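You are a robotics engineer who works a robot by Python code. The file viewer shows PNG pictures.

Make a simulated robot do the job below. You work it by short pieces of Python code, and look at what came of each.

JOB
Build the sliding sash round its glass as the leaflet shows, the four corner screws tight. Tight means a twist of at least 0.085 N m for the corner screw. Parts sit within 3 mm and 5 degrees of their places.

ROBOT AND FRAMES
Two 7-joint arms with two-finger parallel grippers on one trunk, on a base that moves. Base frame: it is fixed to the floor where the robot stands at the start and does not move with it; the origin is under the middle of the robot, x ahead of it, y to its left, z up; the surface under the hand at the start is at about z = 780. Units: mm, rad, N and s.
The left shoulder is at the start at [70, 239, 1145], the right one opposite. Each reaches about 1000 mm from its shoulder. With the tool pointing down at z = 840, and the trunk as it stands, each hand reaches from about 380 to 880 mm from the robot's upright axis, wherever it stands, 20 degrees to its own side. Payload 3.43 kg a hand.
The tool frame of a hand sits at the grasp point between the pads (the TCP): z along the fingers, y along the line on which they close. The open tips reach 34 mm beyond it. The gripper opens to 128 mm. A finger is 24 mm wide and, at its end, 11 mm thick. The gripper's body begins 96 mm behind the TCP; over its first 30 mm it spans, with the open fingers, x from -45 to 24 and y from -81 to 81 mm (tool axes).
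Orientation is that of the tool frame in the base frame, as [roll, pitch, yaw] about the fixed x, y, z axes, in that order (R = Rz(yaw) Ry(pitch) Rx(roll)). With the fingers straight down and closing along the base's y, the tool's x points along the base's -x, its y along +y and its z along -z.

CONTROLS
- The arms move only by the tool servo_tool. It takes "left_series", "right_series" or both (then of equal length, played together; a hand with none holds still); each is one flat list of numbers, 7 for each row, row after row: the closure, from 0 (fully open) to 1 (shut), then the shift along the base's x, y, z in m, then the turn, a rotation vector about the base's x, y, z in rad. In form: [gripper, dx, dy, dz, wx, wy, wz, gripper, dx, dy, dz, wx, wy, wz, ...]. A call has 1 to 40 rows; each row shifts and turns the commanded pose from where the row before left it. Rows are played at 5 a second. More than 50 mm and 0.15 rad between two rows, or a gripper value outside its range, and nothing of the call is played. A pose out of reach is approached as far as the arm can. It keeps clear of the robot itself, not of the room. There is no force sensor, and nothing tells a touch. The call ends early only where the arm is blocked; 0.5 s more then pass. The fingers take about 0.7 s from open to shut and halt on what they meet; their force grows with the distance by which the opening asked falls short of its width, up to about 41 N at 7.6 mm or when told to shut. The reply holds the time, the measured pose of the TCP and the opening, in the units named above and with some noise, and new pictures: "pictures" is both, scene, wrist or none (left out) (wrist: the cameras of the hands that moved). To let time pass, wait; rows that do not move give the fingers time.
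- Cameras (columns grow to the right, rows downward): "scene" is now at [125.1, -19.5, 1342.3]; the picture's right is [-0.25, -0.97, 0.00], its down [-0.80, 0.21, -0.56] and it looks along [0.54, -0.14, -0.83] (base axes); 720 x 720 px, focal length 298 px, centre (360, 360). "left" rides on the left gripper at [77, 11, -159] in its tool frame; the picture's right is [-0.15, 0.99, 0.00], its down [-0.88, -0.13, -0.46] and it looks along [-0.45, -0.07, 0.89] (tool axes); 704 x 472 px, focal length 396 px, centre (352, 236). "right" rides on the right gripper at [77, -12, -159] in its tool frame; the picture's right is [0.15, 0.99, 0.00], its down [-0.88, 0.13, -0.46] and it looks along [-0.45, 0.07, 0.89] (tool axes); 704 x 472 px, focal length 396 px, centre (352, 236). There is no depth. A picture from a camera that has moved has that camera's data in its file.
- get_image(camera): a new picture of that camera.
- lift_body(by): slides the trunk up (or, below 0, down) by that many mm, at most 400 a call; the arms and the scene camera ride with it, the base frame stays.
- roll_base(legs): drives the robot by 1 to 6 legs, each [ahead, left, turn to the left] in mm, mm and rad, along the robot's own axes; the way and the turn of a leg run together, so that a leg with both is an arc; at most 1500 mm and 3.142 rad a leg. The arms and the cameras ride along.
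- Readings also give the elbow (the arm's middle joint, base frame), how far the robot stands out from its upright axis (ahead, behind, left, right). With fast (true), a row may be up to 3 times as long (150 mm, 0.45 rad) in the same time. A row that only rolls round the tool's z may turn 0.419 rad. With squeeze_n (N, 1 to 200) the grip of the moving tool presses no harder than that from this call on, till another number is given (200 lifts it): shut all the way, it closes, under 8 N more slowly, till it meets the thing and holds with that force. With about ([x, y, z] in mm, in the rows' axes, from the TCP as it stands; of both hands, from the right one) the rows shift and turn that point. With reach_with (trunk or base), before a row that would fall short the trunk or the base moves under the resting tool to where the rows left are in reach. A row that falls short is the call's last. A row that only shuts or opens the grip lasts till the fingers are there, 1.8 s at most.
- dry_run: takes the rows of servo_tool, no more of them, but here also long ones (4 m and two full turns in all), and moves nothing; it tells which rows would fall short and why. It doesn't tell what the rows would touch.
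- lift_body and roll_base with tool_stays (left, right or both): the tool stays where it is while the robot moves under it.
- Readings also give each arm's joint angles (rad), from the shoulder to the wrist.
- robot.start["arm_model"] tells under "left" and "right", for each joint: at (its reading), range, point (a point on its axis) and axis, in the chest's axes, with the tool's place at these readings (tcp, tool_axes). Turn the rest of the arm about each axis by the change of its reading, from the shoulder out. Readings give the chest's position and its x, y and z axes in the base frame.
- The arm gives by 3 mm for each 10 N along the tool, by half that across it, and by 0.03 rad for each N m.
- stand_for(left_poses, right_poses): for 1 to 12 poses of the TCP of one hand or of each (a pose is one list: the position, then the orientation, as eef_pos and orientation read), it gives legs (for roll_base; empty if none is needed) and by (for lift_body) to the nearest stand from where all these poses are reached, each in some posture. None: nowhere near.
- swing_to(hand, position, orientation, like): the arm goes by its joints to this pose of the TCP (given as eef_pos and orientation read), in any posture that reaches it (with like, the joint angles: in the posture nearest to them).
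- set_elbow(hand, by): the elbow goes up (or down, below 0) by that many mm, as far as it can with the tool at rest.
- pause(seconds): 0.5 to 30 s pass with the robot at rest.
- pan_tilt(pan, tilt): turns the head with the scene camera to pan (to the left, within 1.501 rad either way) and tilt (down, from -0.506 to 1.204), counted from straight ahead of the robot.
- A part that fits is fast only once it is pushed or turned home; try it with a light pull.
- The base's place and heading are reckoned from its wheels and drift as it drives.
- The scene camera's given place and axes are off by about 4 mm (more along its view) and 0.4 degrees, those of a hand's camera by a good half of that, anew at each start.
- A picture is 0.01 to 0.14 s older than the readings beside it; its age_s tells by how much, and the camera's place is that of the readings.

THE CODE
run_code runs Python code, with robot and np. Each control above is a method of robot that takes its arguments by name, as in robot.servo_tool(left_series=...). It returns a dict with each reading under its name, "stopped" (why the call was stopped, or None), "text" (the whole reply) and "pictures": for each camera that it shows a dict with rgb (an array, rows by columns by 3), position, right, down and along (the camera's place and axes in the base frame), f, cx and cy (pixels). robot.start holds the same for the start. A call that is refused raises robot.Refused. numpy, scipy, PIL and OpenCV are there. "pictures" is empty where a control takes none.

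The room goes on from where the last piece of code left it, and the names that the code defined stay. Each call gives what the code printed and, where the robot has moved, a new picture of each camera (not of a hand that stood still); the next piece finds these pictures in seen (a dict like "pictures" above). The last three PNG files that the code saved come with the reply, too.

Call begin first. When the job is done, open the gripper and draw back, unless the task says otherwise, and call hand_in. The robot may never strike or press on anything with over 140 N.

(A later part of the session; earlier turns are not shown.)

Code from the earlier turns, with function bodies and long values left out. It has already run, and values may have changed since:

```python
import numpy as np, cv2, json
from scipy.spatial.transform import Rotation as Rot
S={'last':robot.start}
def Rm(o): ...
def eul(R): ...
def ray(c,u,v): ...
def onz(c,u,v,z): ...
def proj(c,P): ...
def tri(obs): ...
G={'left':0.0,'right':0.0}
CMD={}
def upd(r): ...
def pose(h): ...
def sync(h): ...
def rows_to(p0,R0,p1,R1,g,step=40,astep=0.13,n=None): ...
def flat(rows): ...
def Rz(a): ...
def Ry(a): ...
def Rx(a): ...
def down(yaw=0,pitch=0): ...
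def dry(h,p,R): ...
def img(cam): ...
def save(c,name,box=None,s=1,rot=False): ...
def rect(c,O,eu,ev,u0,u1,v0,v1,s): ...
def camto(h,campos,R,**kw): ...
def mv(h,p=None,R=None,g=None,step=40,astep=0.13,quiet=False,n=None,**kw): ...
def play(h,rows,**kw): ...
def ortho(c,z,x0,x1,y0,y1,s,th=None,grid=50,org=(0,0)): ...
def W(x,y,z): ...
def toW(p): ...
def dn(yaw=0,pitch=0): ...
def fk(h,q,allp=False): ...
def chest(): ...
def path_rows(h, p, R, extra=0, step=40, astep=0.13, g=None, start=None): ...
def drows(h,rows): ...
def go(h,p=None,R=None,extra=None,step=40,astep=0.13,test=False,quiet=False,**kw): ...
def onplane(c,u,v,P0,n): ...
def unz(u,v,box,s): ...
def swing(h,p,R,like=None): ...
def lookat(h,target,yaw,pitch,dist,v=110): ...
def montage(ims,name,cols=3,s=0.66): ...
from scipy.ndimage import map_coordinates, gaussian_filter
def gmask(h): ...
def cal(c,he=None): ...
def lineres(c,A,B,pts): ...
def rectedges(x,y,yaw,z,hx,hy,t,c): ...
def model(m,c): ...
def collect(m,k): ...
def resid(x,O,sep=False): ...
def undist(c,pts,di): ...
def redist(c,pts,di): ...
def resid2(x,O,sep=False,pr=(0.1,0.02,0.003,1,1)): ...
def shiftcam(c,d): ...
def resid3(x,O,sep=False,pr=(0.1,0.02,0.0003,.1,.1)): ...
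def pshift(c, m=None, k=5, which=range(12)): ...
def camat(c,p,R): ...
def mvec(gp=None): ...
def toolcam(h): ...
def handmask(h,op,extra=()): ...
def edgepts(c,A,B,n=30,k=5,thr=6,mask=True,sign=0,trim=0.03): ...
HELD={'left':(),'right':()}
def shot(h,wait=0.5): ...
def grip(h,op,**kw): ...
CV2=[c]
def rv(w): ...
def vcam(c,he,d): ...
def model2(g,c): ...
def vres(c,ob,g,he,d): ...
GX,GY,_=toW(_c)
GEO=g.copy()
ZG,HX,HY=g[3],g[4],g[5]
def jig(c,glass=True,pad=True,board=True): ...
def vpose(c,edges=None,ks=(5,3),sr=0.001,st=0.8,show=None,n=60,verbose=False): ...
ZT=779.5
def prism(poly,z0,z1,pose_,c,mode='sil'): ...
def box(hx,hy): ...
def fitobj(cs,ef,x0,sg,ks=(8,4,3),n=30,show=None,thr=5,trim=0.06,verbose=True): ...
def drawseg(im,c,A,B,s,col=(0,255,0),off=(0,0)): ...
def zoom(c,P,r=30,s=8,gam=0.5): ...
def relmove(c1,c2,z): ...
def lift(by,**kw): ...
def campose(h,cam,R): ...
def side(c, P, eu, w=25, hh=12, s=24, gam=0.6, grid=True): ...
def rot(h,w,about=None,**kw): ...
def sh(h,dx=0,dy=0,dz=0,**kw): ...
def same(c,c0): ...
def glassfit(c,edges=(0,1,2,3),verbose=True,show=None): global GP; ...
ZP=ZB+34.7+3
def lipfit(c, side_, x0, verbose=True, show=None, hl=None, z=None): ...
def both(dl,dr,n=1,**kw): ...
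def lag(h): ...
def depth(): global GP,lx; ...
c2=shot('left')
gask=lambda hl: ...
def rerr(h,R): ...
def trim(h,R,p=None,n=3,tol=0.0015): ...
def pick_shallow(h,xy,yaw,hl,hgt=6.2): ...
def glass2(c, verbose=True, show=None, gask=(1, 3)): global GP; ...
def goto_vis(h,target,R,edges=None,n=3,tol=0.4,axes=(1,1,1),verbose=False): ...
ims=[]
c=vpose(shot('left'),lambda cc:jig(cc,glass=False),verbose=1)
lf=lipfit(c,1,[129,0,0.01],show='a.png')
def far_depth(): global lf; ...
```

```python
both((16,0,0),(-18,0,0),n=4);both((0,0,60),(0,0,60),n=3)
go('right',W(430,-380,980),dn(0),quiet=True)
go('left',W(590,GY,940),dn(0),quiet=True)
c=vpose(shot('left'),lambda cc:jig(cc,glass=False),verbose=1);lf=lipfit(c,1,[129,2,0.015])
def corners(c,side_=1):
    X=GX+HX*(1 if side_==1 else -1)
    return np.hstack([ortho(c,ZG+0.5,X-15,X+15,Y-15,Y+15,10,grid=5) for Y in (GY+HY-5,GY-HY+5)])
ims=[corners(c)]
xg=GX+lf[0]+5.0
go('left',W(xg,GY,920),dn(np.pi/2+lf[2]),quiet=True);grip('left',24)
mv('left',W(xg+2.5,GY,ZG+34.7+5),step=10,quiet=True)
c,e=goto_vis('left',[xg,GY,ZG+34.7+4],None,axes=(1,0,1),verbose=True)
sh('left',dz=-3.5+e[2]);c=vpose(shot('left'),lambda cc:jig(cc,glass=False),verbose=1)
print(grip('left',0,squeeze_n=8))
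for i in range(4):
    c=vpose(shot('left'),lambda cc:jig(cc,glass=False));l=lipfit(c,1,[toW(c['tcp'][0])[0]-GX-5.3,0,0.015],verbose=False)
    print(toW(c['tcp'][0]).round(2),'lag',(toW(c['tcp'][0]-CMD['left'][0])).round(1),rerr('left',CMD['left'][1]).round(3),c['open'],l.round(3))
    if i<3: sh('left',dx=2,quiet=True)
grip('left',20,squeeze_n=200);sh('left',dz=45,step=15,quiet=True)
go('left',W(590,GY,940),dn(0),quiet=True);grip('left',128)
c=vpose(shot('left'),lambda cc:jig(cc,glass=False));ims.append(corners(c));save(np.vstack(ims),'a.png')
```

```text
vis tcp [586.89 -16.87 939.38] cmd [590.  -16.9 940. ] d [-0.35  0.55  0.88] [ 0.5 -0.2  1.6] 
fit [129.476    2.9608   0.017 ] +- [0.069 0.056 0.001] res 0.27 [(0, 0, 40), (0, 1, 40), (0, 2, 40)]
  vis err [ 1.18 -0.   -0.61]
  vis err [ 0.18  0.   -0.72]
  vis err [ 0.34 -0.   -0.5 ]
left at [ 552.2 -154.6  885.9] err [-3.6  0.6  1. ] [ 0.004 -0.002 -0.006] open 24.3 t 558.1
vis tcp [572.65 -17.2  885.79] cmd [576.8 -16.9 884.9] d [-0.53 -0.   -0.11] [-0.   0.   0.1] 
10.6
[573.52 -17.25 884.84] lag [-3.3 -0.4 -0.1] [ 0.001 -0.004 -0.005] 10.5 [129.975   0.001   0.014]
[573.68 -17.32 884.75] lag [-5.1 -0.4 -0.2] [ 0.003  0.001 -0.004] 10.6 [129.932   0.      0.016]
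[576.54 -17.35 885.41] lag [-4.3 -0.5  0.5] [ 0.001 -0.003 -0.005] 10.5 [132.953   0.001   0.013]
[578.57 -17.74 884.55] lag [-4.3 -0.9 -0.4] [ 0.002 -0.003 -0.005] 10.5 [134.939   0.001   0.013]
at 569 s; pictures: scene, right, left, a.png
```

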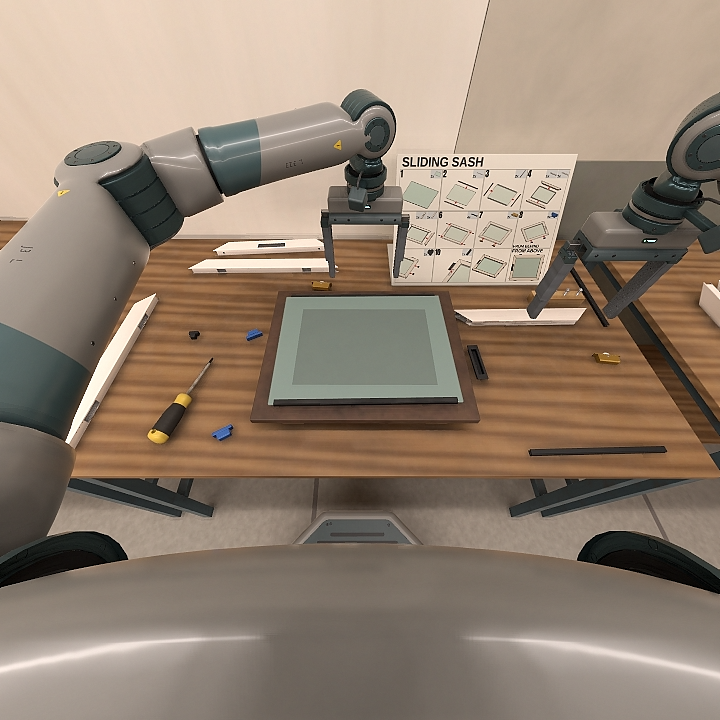

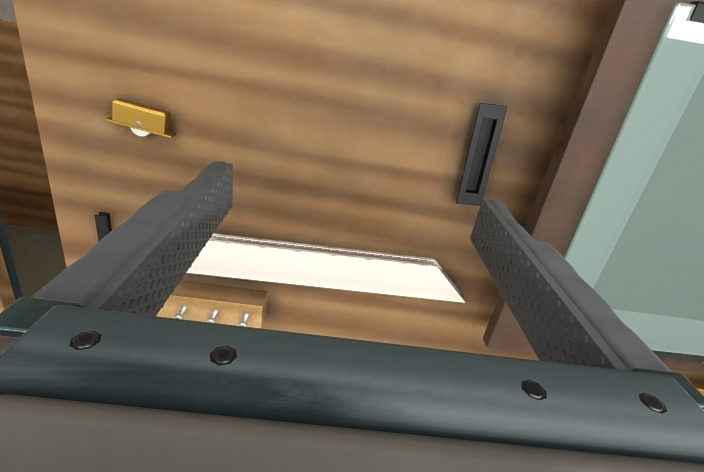

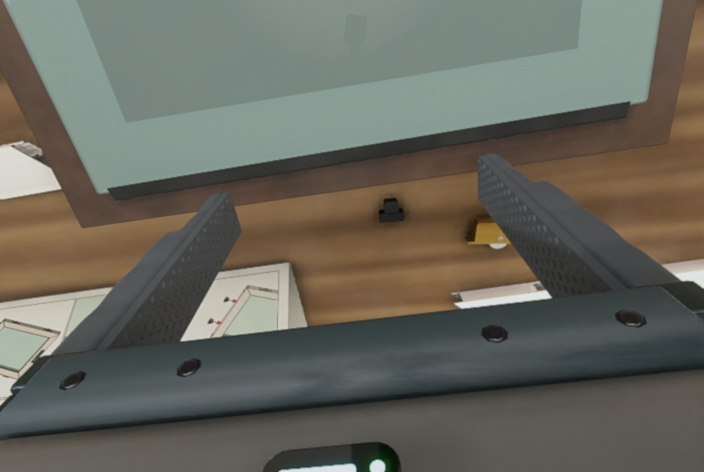

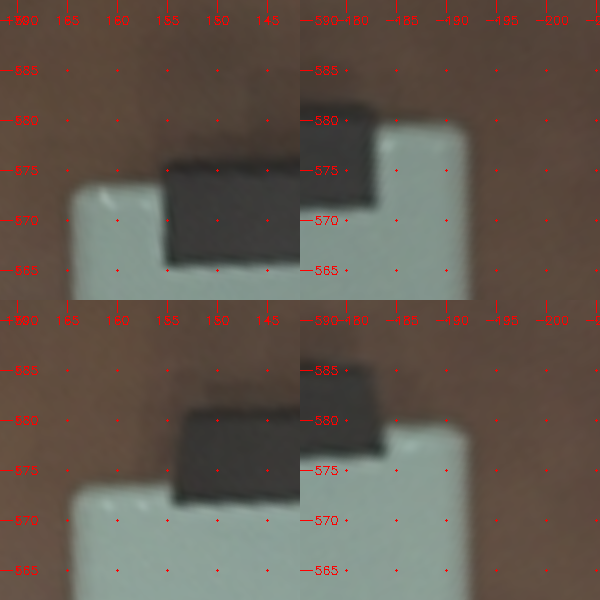

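```python
lf=lipfit(c,1,[135.5,2,0.014])
go('right',W(280,GY,930),dn(-0.005),quiet=True)
go('left',W(606,GY-1,ZP+25),dn(0.012),quiet=True);mv('left',W(604,GY-1,ZP+0),step=10)
mv('right',W(279,GY+4,ZP+20),quiet=True);mv('right',W(279,GY+4,ZP),step=10)
both((-2,0,0),(5,0,0));far_depth()
for dl,dr in [((-2,0,0.4),2),((-2,0,0.8),1),((-2,0,0.8),1),((-2,0,0.4),1),((-3,0,0),2),((-3,0,0),2)]:
    both(dl,(dr,0,0));far_depth()
```

```text
fit [135.1188   2.0075   0.0139] +- [0.071 0.068 0.001] res 0.46 [(0, 0, 40), (0, 1, 40), (0, 2, 40)]
left at [ 577.4 -161.9  877.1] err [-4.6  0.8 -0.1] [-0.004  0.002 -0.006] open 127.6 t 575.0
right at [266.7 -82.8 877.1] err [-1.  -3.2 -0.1] [0.    0.003 0.01 ] open 127.8 t 576.6
far lip [135.181   2.61    0.014] lag [-4.1  0.3  0. ] [-1.4 -3.4  1.3] rot [-0.005  0.001 -0.006] [-0.001  0.003  0.01 ] tcp [597.4 -17.4 878.4]
far lip [134.534   2.654   0.016] lag [-4.3  0.8  1. ] [-0.9 -4.   1.6] rot [-0.005 -0.001 -0.004] [0.    0.005 0.015] tcp [595.6 -16.7 878.5]
far lip [131.602   2.054   0.016] lag [-4.4  1.6  0.8] [-1.4 -4.   1.6] rot [-0.005 -0.001 -0.006] [0.001 0.008 0.019] tcp [593.3 -17.2 879.4]
far lip [129.552   2.714   0.016] lag [-5.1  0.7  0.4] [-1.8 -4.7  2.6] rot [-0.005 -0.001 -0.004] [0.001 0.01  0.019] tcp [591.3 -17.2 880.6]
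far lip [129.611   2.801   0.016] lag [-2.9  0.6  1.4] [-2.6 -4.7  2.6] rot [-0.003 -0.008  0.003] [-0.001  0.017  0.019] tcp [590.6 -17.2 880.8]
far lip [129.635   2.828   0.016] lag [-1.7  0.5  1.6] [-4.7 -6.6  1.3] rot [-0.002 -0.015  0.003] [-0.002  0.023  0.021] tcp [590.2 -17.3 880.9]
far lip [129.64    2.772   0.016] lag [0.8 0.6 1.8] [-6.5 -6.6  1.4] rot [-0.003 -0.027  0.003] [0.001 0.029 0.021] tcp [589.7 -17.2 881. ]
at 583 s; pictures: scene, right, left
```

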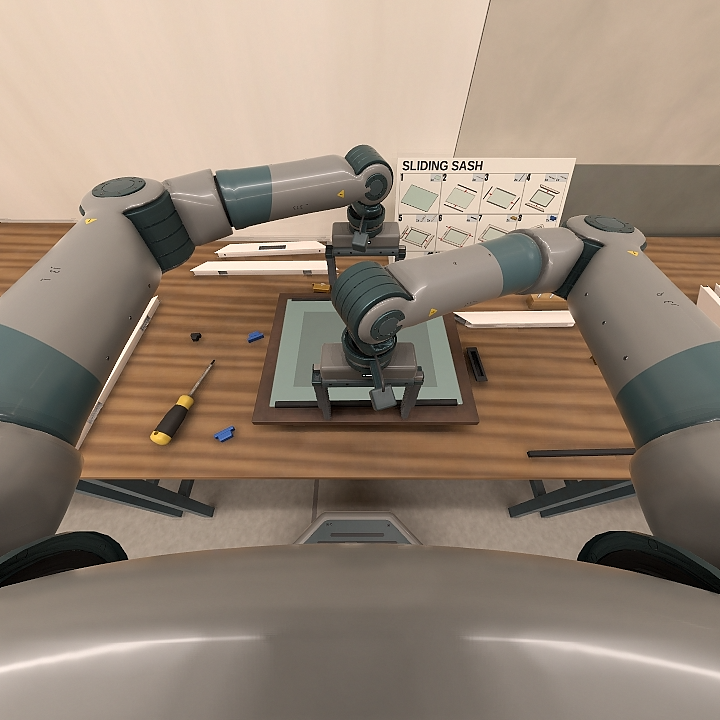

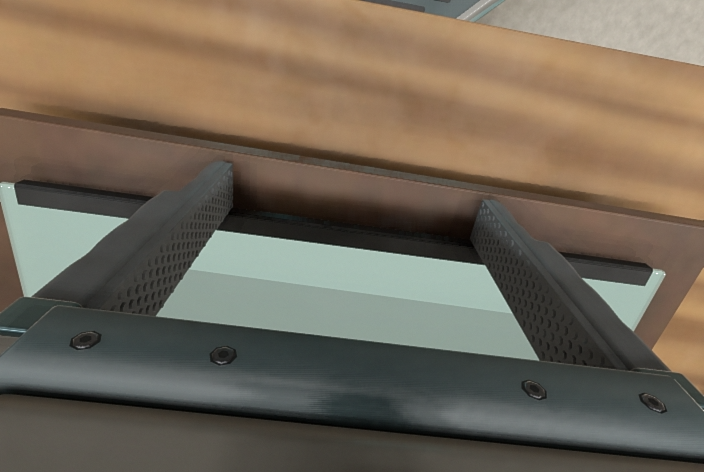

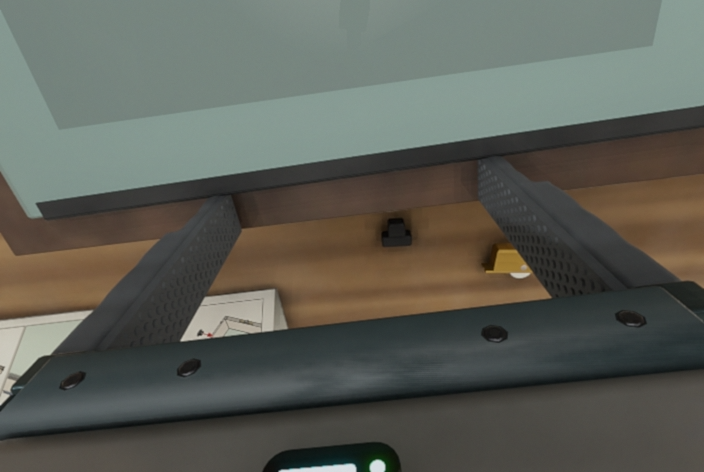

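```python
def both_to(tl,tr,n=1,**kw):
    rows={}
    for h,(p1,R1) in (('left',tl),('right',tr)):
        p,R=CMD[h];rows[h]=rows_to(p,R,p1,R1,G[h],n=n);CMD[h]=(np.array(p1,float),R1)
    r=upd(robot.servo_tool(left_series=flat(rows['left']),right_series=flat(rows['right']),**kw))
    if r.get('stopped') or 'out of reach' in r['text']:
        print(r['text']);sync('left');sync('right');raise RuntimeError('short')
    return r
def turnboth(a,shift=(0,0,0),n=3):
    C=W(GX,GY,0);Q=Rz(a)
    return both_to(*[(C+Q@(CMD[h][0]-C)+W(*shift),Q@CMD[h][1]) for h in ('left','right')],n=n)
both((-4,0,0),(4,0,0),n=2);far_depth()
turnboth(-0.025);far_depth()
turnboth(-0.012);far_depth()
```

```text
far lip [129.96    4.771   0.018] lag [6.2 2.4 1.1] [-10.8  -3.4   2.4] rot [-0.005 -0.038  0.007] [-0.002  0.04   0.02 ] tcp [589.9 -15.5 880.6]
far lip [130.213   1.119   0.   ] lag [5.6 2.5 1.6] [-11.2  -5.5   1.1] rot [-0.004 -0.04   0.013] [-0.     0.037  0.03 ] tcp [589.7 -19.  881.3]
far lip [129.847  -0.801  -0.01 ] lag [5.9 1.9 1.8] [-10.5  -4.9   2.1] rot [-0.004 -0.036  0.015] [0.002 0.045 0.03 ] tcp [589.5 -21.3 881.2]
at 588 s; pictures: scene, right, left
```

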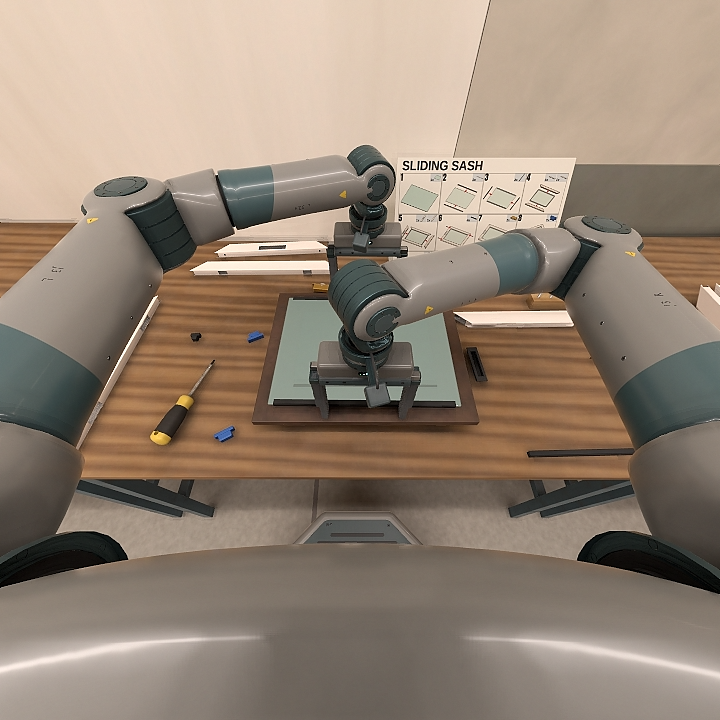

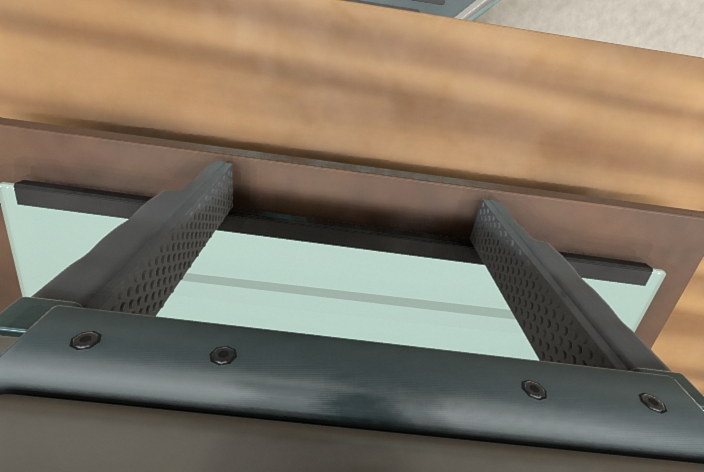

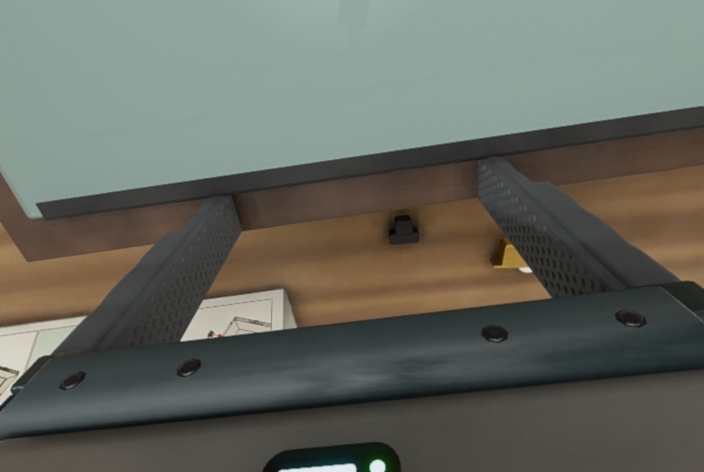

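```python
turnboth(0.013);far_depth()
both((8,0,-2),(-8,0,0),n=3);both((8,0,0),(-8,0,0),n=2);both((0,0,60),(0,0,60),n=3)
go('right',W(330,-400,930),dn(-np.pi/2),quiet=True)
go('left',W(GX+20,GY+110,1000),dn(np.pi/2),quiet=True);c=shot('left')
GP,c=glass2(c);print(GP-[GX,GY,0]);lf=lipfit(c,1,lf);lx=lipfit(c,3,[129,0,0]);
go('left',W(450,400,980),dn(np.pi/2),quiet=True)
grip('right',28)
go('right',W(235,-380,900),dn(-np.pi/2),quiet=True);c1=shot('right')
go('right',W(235,-500,900),dn(-np.pi/2),quiet=True);c2=shot('right')
save(ortho(img('scene'),784,150,850,-700,-200,1.5),'a.png')
montage([c1,c2],'b.png',cols=2,s=1)
```

```text
far lip [129.787  -0.507  -0.01 ] lag [5.7 0.1 1.6] [-10.4  -3.2   2.1] rot [-0.002 -0.04   0.002] [-0.001  0.039  0.019] tcp [589.2 -20.8 881.6]
fit [439.5143 -16.007   -0.0044] +- [5.    0.187 0.003] res 0.08 [(0, 3, 16)]
[ 1.0266  0.8656 -0.0044]
fit [129.9589  -0.5072  -0.0085] +- [0.24  3.    0.003] res 0.02 [(0, 0, 19)]
fit [129.8848  -0.0027  -0.0086] +- [0.441 3.    0.005] res 0.06 [(0, 0, 14)]
extra 0 right hand would fall short: row 2, 3 (row 2: joint 4 at its end (1 is at the shoulder); short by 5.0 mm and 0.0 rad; the last pose is in reach with the trunk moved by 150.0 mm; with reach_with the robot looks for a place from which the rows are in reach)
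extra -1 right hand would fall short: row 10, 11, 12, 13, 14, 15, 16, 17, 18, 19, 20, 21, 22, 23, 24, 25 (row 10: joint 7 at its end (1 is at the shoulder); short by 2.0 mm and 0.122 rad; the last pose is in reach with the trunk moved by 150.0 mm; with reach_with the robot looks for a place from which the rows are in reach)
Traceback (most recent call last):
  File "code70", line 9, in <module>
    go('right',W(235,-380,900),dn(-np.pi/2),quiet=True);c1=shot('right')
    ~~^^^^^^^^^^^^^^^^^^^^^^^^^^^^^^^^^^^^^^^^^^^^^^^^^
  File "code15", line 34, in go
    raise RuntimeError('not in reach')
RuntimeError: not in reach
at 603 s; pictures: scene, right, left
```

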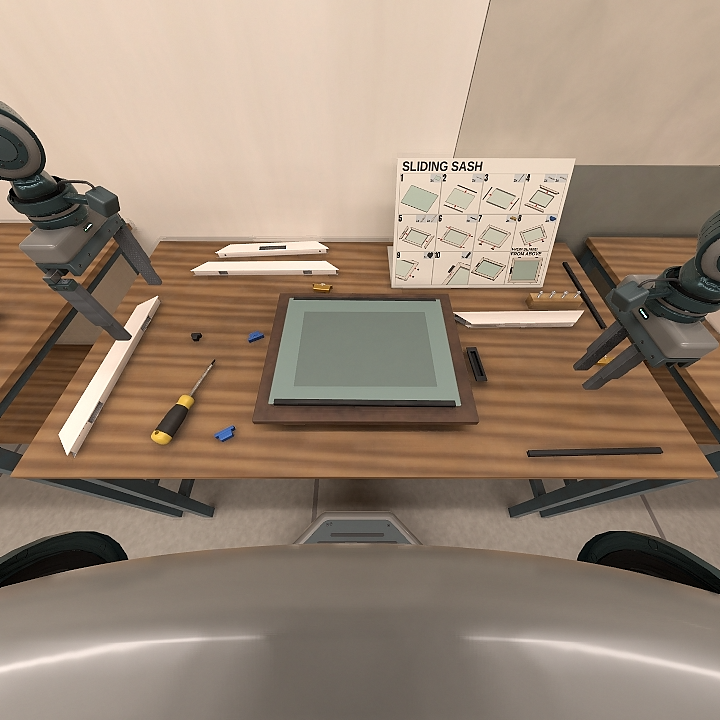

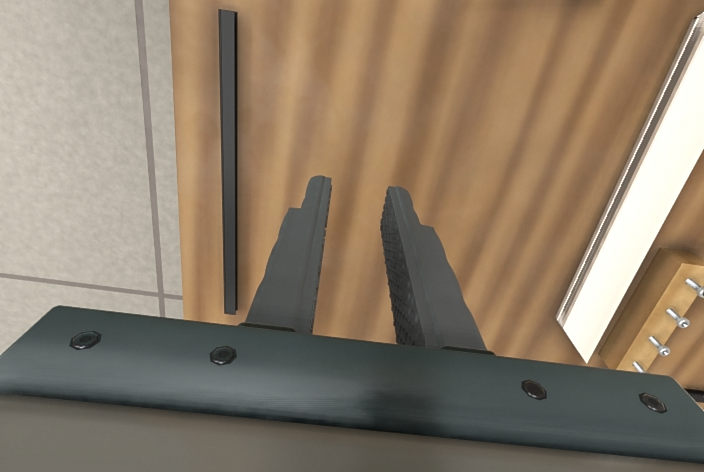

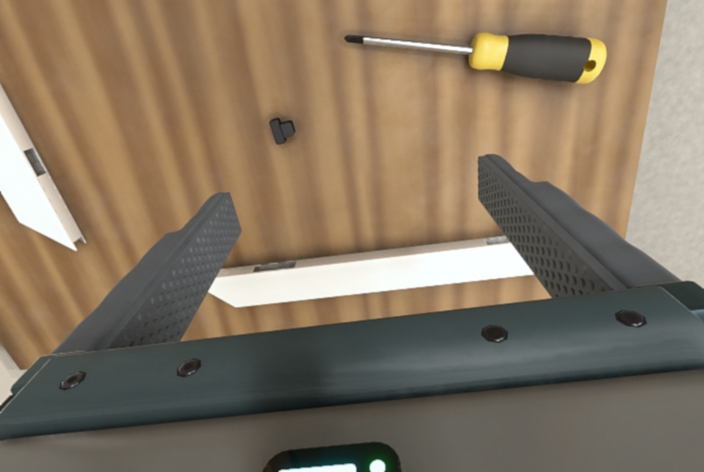

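```python
c0=shot('right');print(toW(onz(c0,228,12,786)),toW(onz(c0,231,313,786)))
lift(80)
go('right',W(235,-380,900),dn(-np.pi/2),quiet=True);c1=shot('right')
go('right',W(235,-520,900),dn(-np.pi/2),quiet=True);c2=shot('right')
gD=fitobj([c0,c1,c2],gask(128.5),[224,-452,0.02],[10,10,.05],ks=(14,6,3),show='b.png')
E=W(*(np.r_[gD[:2],784]+Rz(gD[2])@[0,128.5,0]))
montage([zoom(c0,E,16,12),zoom(c1,E,16,12),zoom(c0,W(224,-450,784),16,12)],'a.png',s=1)
```

```text
[ 230.7664 -326.9045  786.    ] [ 237.1894 -581.8583  786.    ]
chest [-66.3, 14.7, 1230.4]
extra 0 right hand would fall short: row 3, 4 (row 3: joint 4 at its end (1 is at the shoulder); short by 13.0 mm and 0.0 rad; the last pose is in reach with the trunk moved by 100.0 mm; with reach_with the robot looks for a place from which the rows are in reach)
extra -1 right hand would fall short: row 10, 11, 12, 13, 14, 15, 16, 17, 18, 19, 20, 21, 22, 23, 24, 25 (row 10: joint 7 at its end (1 is at the shoulder); short by 3.0 mm and 0.122 rad; the last pose is in reach with the trunk moved by 50.0 mm; with reach_with the robot looks for a place from which the rows are in reach)
Traceback (most recent call last):
  File "code71", line 4, in <module>
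    go('right',W(235,-380,900),dn(-np.pi/2),quiet=True);c1=shot('right')
    ~~^^^^^^^^^^^^^^^^^^^^^^^^^^^^^^^^^^^^^^^^^^^^^^^^^
  File "code15", line 34, in go
    raise RuntimeError('not in reach')
RuntimeError: not in reach
at 605 s; pictures: scene, right, left
```

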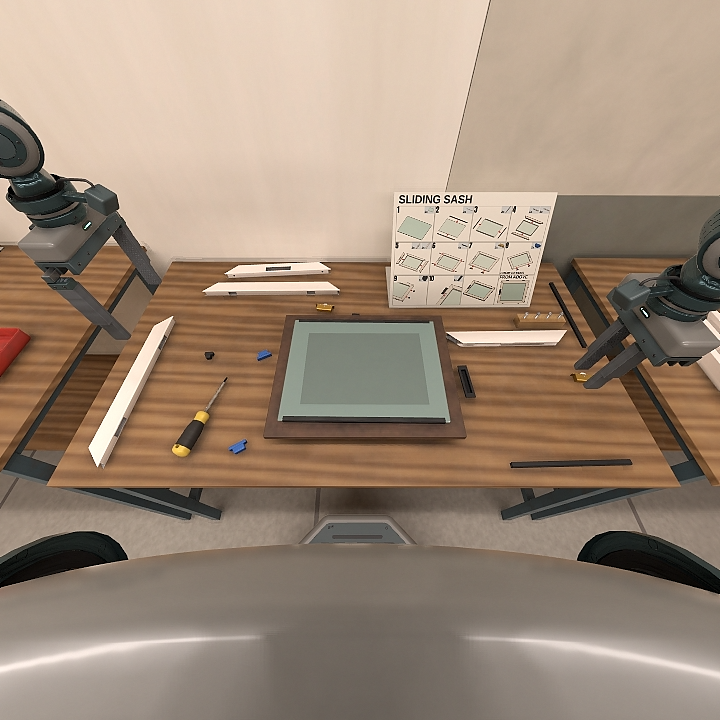

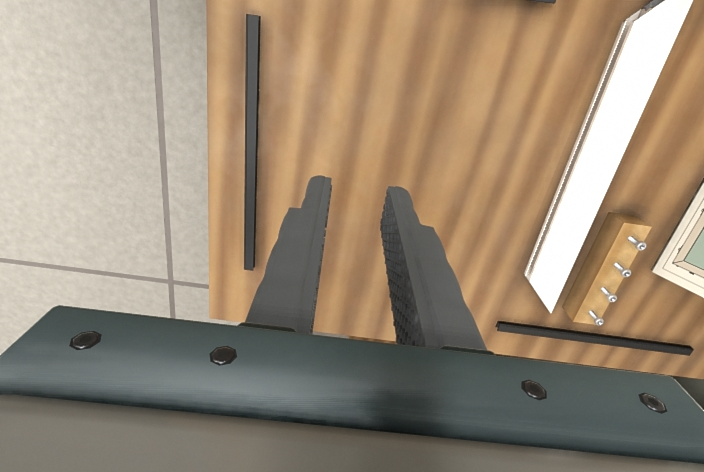

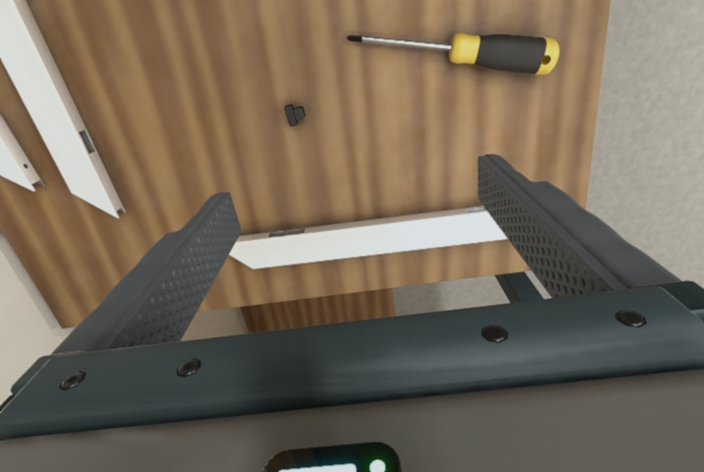

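```python
go('right',W(250,-455,890),dn(-np.pi/2),quiet=True);c1=shot('right')
go('right',W(215,-560,900),dn(-np.pi/2-0.2,-0.35),quiet=True);c2=shot('right')
gD=fitobj([c0,c1,c2],gask(128.5),[234,-454,0.025],[10,10,.05],ks=(10,6,3),show='b.png')
E=W(*(np.r_[gD[:2],784]+Rz(gD[2])@[0,128.5,0]));E2=W(*(np.r_[gD[:2],784]+Rz(gD[2])@[0,-128.5,0]))
montage([zoom(c0,E,16,12),zoom(c2,E2,16,12),zoom(c0,W(234,-450,784),16,12)],'a.png',s=1)
```

```text
fit [ 233.4445 -454.4452    0.0241] +- [0.055 0.074 0.001] res 0.27 [(0, 1, 25), (0, 2, 30), (0, 3, 28), (1, 1, 13), (1, 3, 13), (2, 0, 9), (2, 1, 16), (2, 3, 20)]
at 609 s; pictures: scene, right, a.png
```

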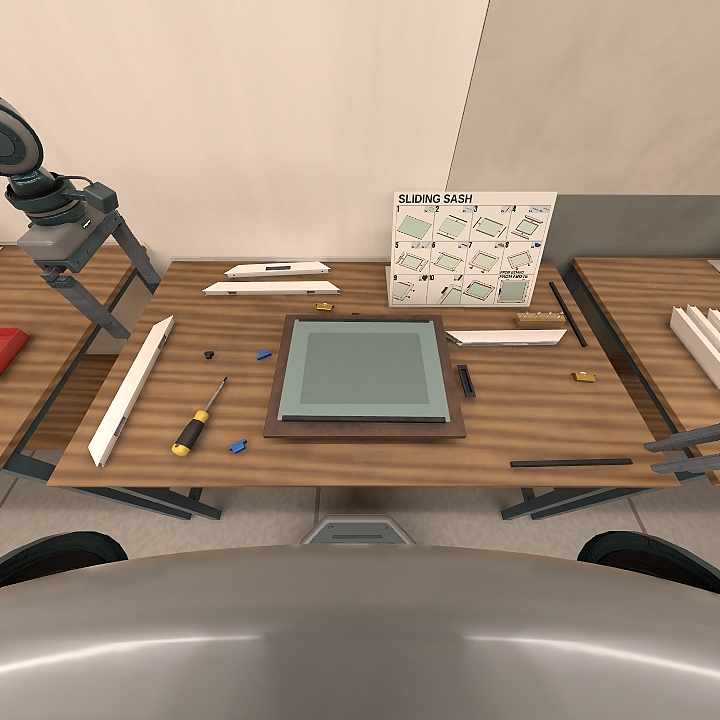

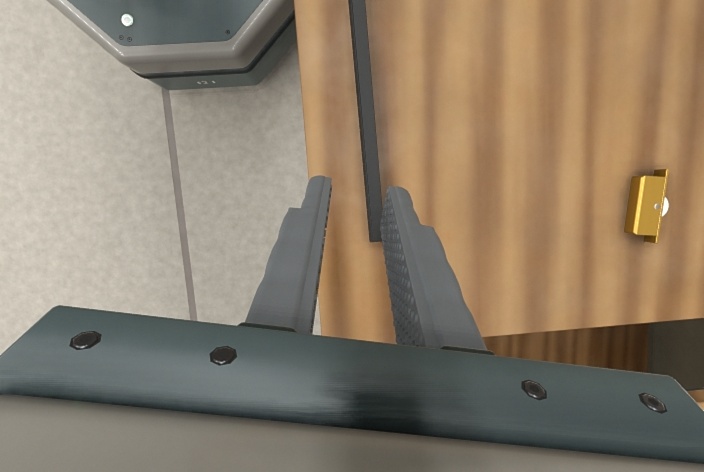

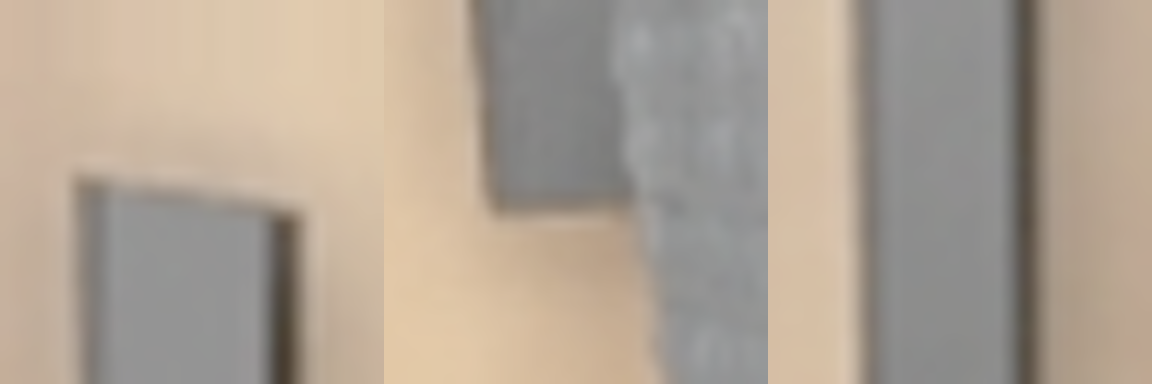

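```python
montage([zoom(camat(CV2[k],*CV2[k]['tcp']),E,16,12) for k in (12,14,18)],'a.png',s=1)
```

```text
at 609 s; pictures: a.png
```

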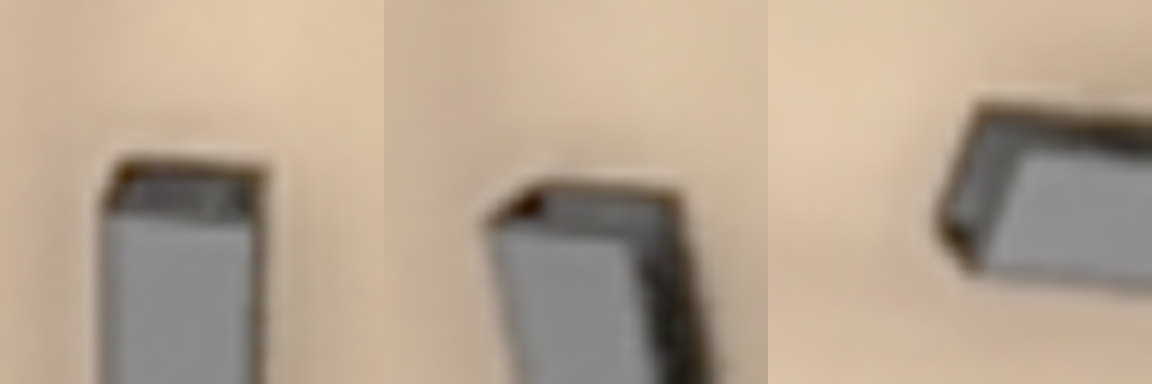

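```python
def resync(h):
    # re-base my record of the command on the mean error in free air (no motion of the arm)
    p,R=pose(h);CMD[h]=(p.copy(),R.copy())
go('right',W(*gD[:2],880),dn(-np.pi/2+gD[2]));
dR,hg=pick_shallow('right',gD[:2],-np.pi/2+gD[2],128.5)
```

```text
right W [ 231.9 -454.3  880. ] err [-1.5  0.1  0. ] [ 0.002 -0.011 -0.003] q [ 1.    1.66 -1.46  2.44 -1.9   1.24 -0.75] t 610.2
rot [ 0.0009  0.0056 -0.0029]
lateral -0.11 dyaw 0.0009
1 [ 232.4 -454.1  816.2] [ 0.02 -0.07 -0.94]
-1 [ 233.3 -455.2  814.8] [  4.73  -3.75 -14.39]
-2.5 [ 233.3 -455.2  814.8] [  0.78  -3.85 -31.4 ]
-4 [ 233.2 -455.3  814.8] [-2.11  3.26  2.05]
 up 4.7 [-3.    4.17  4.67]
 up 6.08 [-0.01 -0.25  1.38]
 up 10.42 [-0.01 -0.26  2.31]
 up 13.92 [  4.27  -3.51 -13.85]
 up 31.97 [-18.09  20.28  10.77]
 up 27.86 [ 0.09 -0.1   6.08]
open 0.0 height -42.55 rot [-0.0051  0.0025  0.0011] tcp [ 233.3 -454.7  843.3]
open 0.0
at 628 s; pictures: scene, right
```

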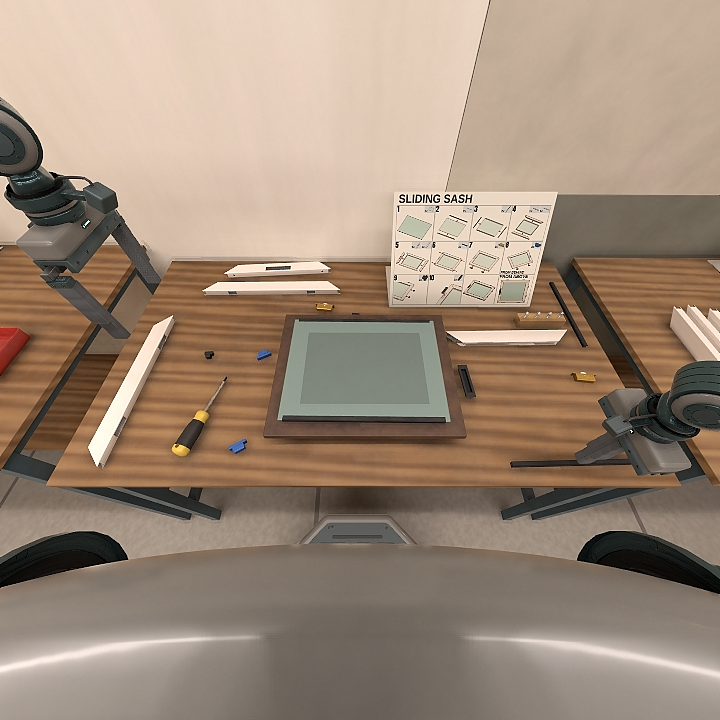

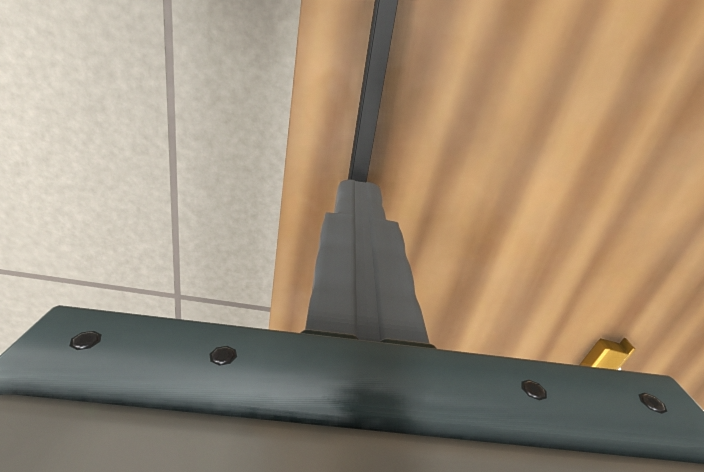

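```python
def relmove(c1,c2,z,d0=None):
    g1,g2=[gaussian_filter(np.log(cv2.cvtColor(c['rgb'],cv2.COLOR_RGB2GRAY).astype(np.float32)+20),1.5) for c in (c1,c2)]
    g1=g1-gaussian_filter(g1,14);g2=g2-gaussian_filter(g2,14)
    m=cv2.erode(c1['mask']&c2['mask'],np.ones((51,51),np.uint8));m[:10]=0;m[:,:14]=0;m[:,-14:]=0
    v,u=np.nonzero(m[::3,::3]);u=u*3;v=v*3
    D=c1['along']+c1['right']*((u+.5-c1['cx'])/c1['f'])[:,None]+c1['down']*((v+.5-c1['cy'])/c1['f'])[:,None]
    P=c1['position']+D*((z-c1['position'][2])/D[:,2])[:,None];Pw=toW(P)
    ok=(Pw[:,0]>186)&(Pw[:,0]<890)&(abs(Pw[:,1])<635)&~((abs(Pw[:,0]-GX)<200)&(abs(Pw[:,1]-GY)<240))&~((Pw[:,0]>660)&(Pw[:,1]<-80)&(Pw[:,1]>-560))
    P=P[ok];I=g1[v[ok],u[ok]]
    d=np.r_[toW(c2['tcp'][0]-c1['tcp'][0]),toW(Rot.from_matrix(c2['tcp'][1]@c1['tcp'][1].T).as_rotvec())];d0=d.copy();sg=np.array([2,2,2,.001,.001,.001])
    gy,gx=np.gradient(g2)
    for it in range(15):
        q=proj(shiftcam(c1,d),P);cq=[q[:,1]-.5,q[:,0]-.5];r=map_coordinates(g2,cq,order=1,mode='nearest')-I
        ax,ay=map_coordinates(gx,cq,order=1),map_coordinates(gy,cq,order=1)
        J=np.stack([((dq:=(proj(shiftcam(c1,d+1e-4*np.eye(6)[j]),P)-q)/1e-4)[:,0]*ax+dq[:,1]*ay) for j in range(6)],1)
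        s=max(0.003,1.5*np.median(abs(r)));w=1/(1+(r/(2*s))**2)/(4*s)**2
        d=d-np.linalg.solve(J.T@(J*w[:,None])+np.diag(1/sg**2),J.T@(w*r)+(d-d0)/sg**2)
    return d
def pick_shallow(h,xy,yaw,hl,hgt=6.2):
    R=dn(yaw);grip(h,28,squeeze_n=200);HELD[h]=()
    go(h,W(*xy,ZT+34.7+22),R,quiet=True,step=15)
    c=shot(h);x0=[xy[0],xy[1],yaw+np.pi/2];x=fitobj([c],gask(hl),x0,[4,4,.02],ks=(10,4,3),verbose=False)
    off=(Rz(-yaw)@np.r_[x[:2]-xy,0])[1];print('lateral',off.round(2),'dyaw',(x[2]-x0[2]).round(4))
    assert abs(off)<4
    e=toW(pose(h)[0]-CMD[h][0]);base=np.r_[xy-e[:2]*0.7+(Rz(yaw)@[0,off*0.7,0])[:2],ZT+34.7]
    mv(h,W(*(base+[0,0,4])),step=10,quiet=True);c0=shot(h)
    for dz in (1,-1,-2.5,-4):
        mv(h,W(*(base+[0,0,dz])),quiet=True);c=shot(h);d=relmove(c0,c,ZT+2);c0=c;print(dz,toW(c['tcp'][0]).round(1),d[:3].round(2))
        if dz<0 and d[2]>-0.2: break
    cref=c;z=hgt-1.0
    for i in range(7):
        mv(h,W(*(base+[0,0,z])),quiet=True);c=shot(h);d=relmove(cref,c,ZT+2);print(' up',round(z,2),d[:3].round(2),c['tcp'][0][2])
        if abs(d[2]-hgt)<0.25: break
        z+=np.clip((hgt-d[2])*0.9,-2,2)
    assert abs(d[2]-hgt)<0.5
    op=grip(h,0,squeeze_n=8);c=shot(h);d=relmove(cref,c,ZT+2);Rp=pose(h)[1]
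    print('open',op,'height',d[2].round(2),'rot',rerr(h,R),'tcp',toW(c['tcp'][0]).round(1))
    HELD[h]=([[x,y,z] for x in (-100,110) for y in (-8,8) for z in (30,44)],)
    sh(h,dz=10,step=5,quiet=True);print('open',S['last'][h+'_opening'])
    return R.T@Rp,d[2]
dR,hg=pick_shallow('right',gD[:2],-np.pi/2+gD[2],128.5)
```

```text
lateral -0.4 dyaw 0.0012
1 [ 233.6 -453.8  816.9] [-0.18 -0.13 -2.68]
-1 [ 232.6 -453.2  813.7] [-0.15 -0.11 -1.45]
-2.5 [ 232.8 -453.1  813.6] [ 0.24 -0.02 -0.13]
 up 5.2 [-0.    0.13  5.38] 818.7
 up 5.93 [-0.04  0.11  5.32] 818.7
 up 6.72 [0.51 0.68 6.95] 820.7
 up 6.04 [0.06 0.34 6.43] 819.6
open 10.2 height 6.48 rot [ 0.006  -0.0005 -0.0089] tcp [ 232.5 -452.6  819.5]
open 10.1
at 641 s; pictures: scene, right
```

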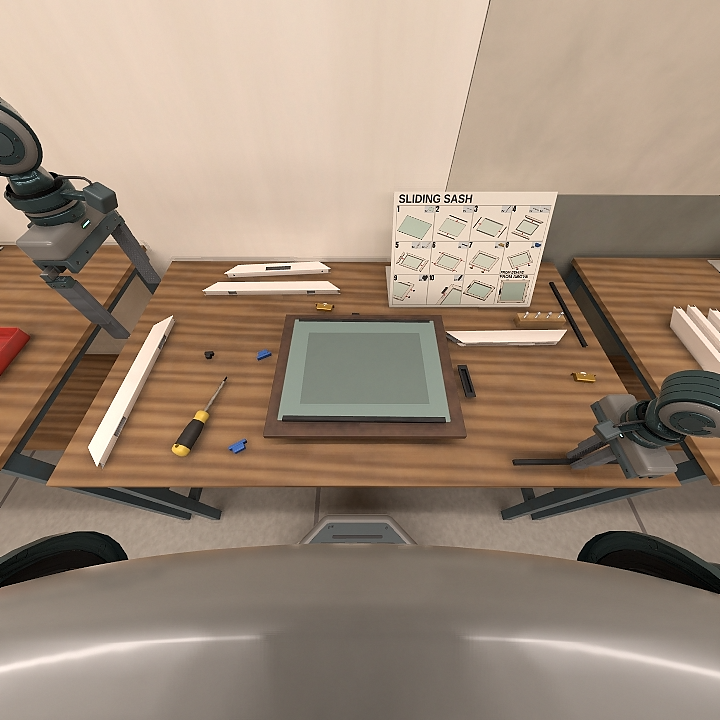

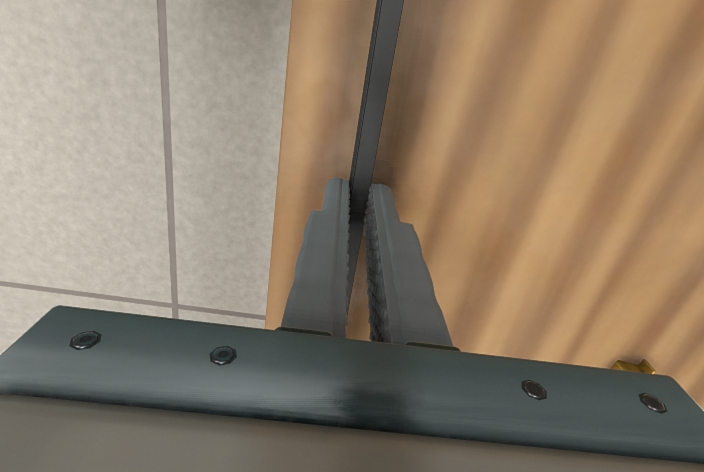

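```python
GP=np.array([GX+0.04,GY+0.87,-0.0085])
def G2W(x,y): return (GP[:2]+Rz(GP[2])[:2,:2]@[x,y])
sh('right',dz=50,step=15,quiet=True)
go('right',W(330,-400,915),dn(-np.pi/2),step=25,quiet=True)
Rt=dn(GP[2])
go('right',W(*G2W(-1.2,-HY-22),915),Rt,step=25,astep=0.1,quiet=True)
go('right',W(*G2W(-1.2,-HY-18),ZG+34.7+5),Rt@dR,step=10)
go('left',W(GX,GY+30,1010),dn(-np.pi/2+0.3,0.0),test=True)
go('left',W(GX+20,GY-20,1000),dn(np.pi/2,-0.45),test=True)
GP,c=glassfit(shot('right'),edges=(0,),show='a.png');print(GP-[GX,GY,0],toW(c['tcp'][0]),rerr('right',Rt@dR))
```

```text
right W [ 436.2 -214.7  890.7] err [ 0.5 -2.2  0.4] [ 0.003  0.001 -0.004] q [ 1.22  0.8  -1.39  2.09 -1.82  1.62 -1.86] t 649.7
ok extra 0
ok extra 0
Traceback (most recent call last):
  File "code76", line 11, in <module>
    GP,c=glassfit(shot('right'),edges=(0,),show='a.png');print(GP-[GX,GY,0],toW(c['tcp'][0]),rerr('right',Rt@dR))
         ~~~~~~~~^^^^^^^^^^^^^^^^^^^^^^^^^^^^^^^^^^^^^^^
  File "code50", line 11, in glassfit
    x=fitobj([c],ef,GP,[5,5,.03],ks=(12,5,3),n=60,verbose=verbose,show=show);return x,c
  File "code36", line 25, in fitobj
    r=f(x);J=np.stack([(f(x+1e-5*np.eye(len(x))[j])-r)/1e-5 for j in range(len(x))],1)
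  File "code36", line 23, in f
    return np.concatenate([lineres(cs[ci],Es[ci][ei][0],Es[ci][ei][1],p) if Es[ci][ei] is not None else np.zeros(len(p)) for ci,ei,p in ob])
           ~~~~~~~~~~~~~~^^^^^^^^^^^^^^^^^^^^^^^^^^^^^^^^^^^^^^^^^^^^^^^^^^^^^^^^^^^^^^^^^^^^^^^^^^^^^^^^^^^^^^^^^^^^^^^^^^^^^^^^^^^^^^^^^^^
ValueError: need at least one array to concatenate
at 650 s; pictures: scene, right
```

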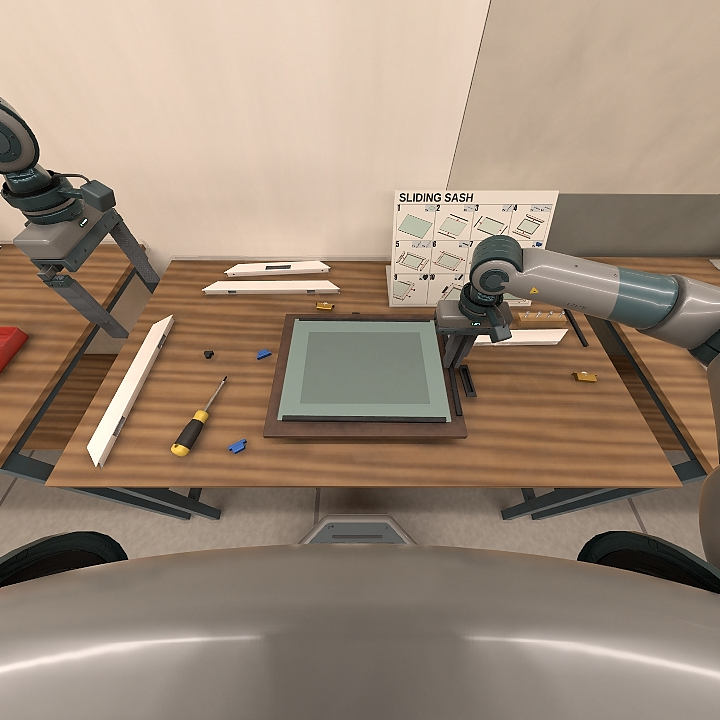

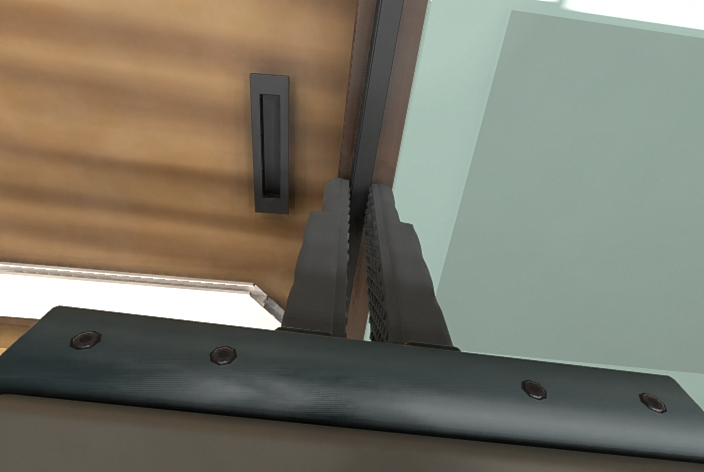

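```python
def glassfit(c,edges=(0,1,2,3),verbose=True,show=None,ks=(5,4,3)):
    c=vpose(c,lambda cc:jig(cc,glass=False))
    ef=lambda x,cc:[e if i in edges else None for i,e in enumerate(rectedges(x[0],x[1],x[2],ZG-0.7,HX+.4,HY+.4,GEO[6]-1.4,cc))]
    x=fitobj([c],ef,GP,[0.2 if set(edges)<={0,2} else 5,0.2 if set(edges)<={1,3} else 5,.002],ks=ks,n=60,verbose=verbose,show=show);return x,c
GP,c=glassfit(shot('right'),edges=(0,),show='a.png');print(GP-[GX,GY,0],toW(c['tcp'][0]),rerr('right',Rt@dR),c['res'])
mv('right',W(*G2W(-1.2-0.5,-HY-8.5+2.2),ZG+34.7+3),step=5)
for dz in (0,-1,-1,-1,-1,-1):
    if dz: sh('right',dz=dz,quiet=True)
    c=vpose(shot('right'),lambda cc:jig(cc,glass=False),verbose=1)
    if toW(c['tcp'][0]-CMD['right'][0])[2]>1.6: break
print(rerr('right',Rt@dR))
```

```text
fit [438.5277 -15.1646  -0.0087] +- [0.2   0.123 0.002] res 0.03 [(0, 0, 20)]
[ 0.04    1.708  -0.0087] [ 436.3785 -212.7977  890.5836] [ 0.003   0.0019 -0.0042] [(7, 19, -0.0)]
right at [ 375.  -301.3  889.5] err [ 0.7 -2.5  1.2] [ 0.002  0.001 -0.004] open 10.1 t 651.6
vis tcp [ 436.29 -202.04  889.52] cmd [ 435.2 -200.   888.3] d [-0.12 -0.11  0.02] [-0.  -0.  -0.2] 
vis tcp [ 436.17 -201.74  887.39] cmd [ 435.2 -200.   887.3] d [ 0.2  -0.32 -0.01] [-0.  -0.  -0.2] 
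vis tcp [ 436.13 -201.71  887.48] cmd [ 435.2 -200.   886.3] d [-0.23 -1.21  0.08] [-0.1  0.  -0.2] 
vis tcp [ 438.63 -201.42  884.98] cmd [ 435.2 -200.   885.3] d [ 1.83 -1.64 -0.12] [-0.2 -0.1 -0.5] 
vis tcp [ 435.8  -201.53  884.96] cmd [ 435.2 -200.   884.3] d [-0.85 -1.52  0.16] [-0.1  0.1 -0.1] 
vis tcp [ 435.69 -201.7   884.96] cmd [ 435.2 -200.   883.3] d [-0.89 -1.57  0.16] [-0.1  0.1  0.1] 
[ 0.005  -0.0001 -0.0052]
at 656 s; pictures: scene, right, a.png
```

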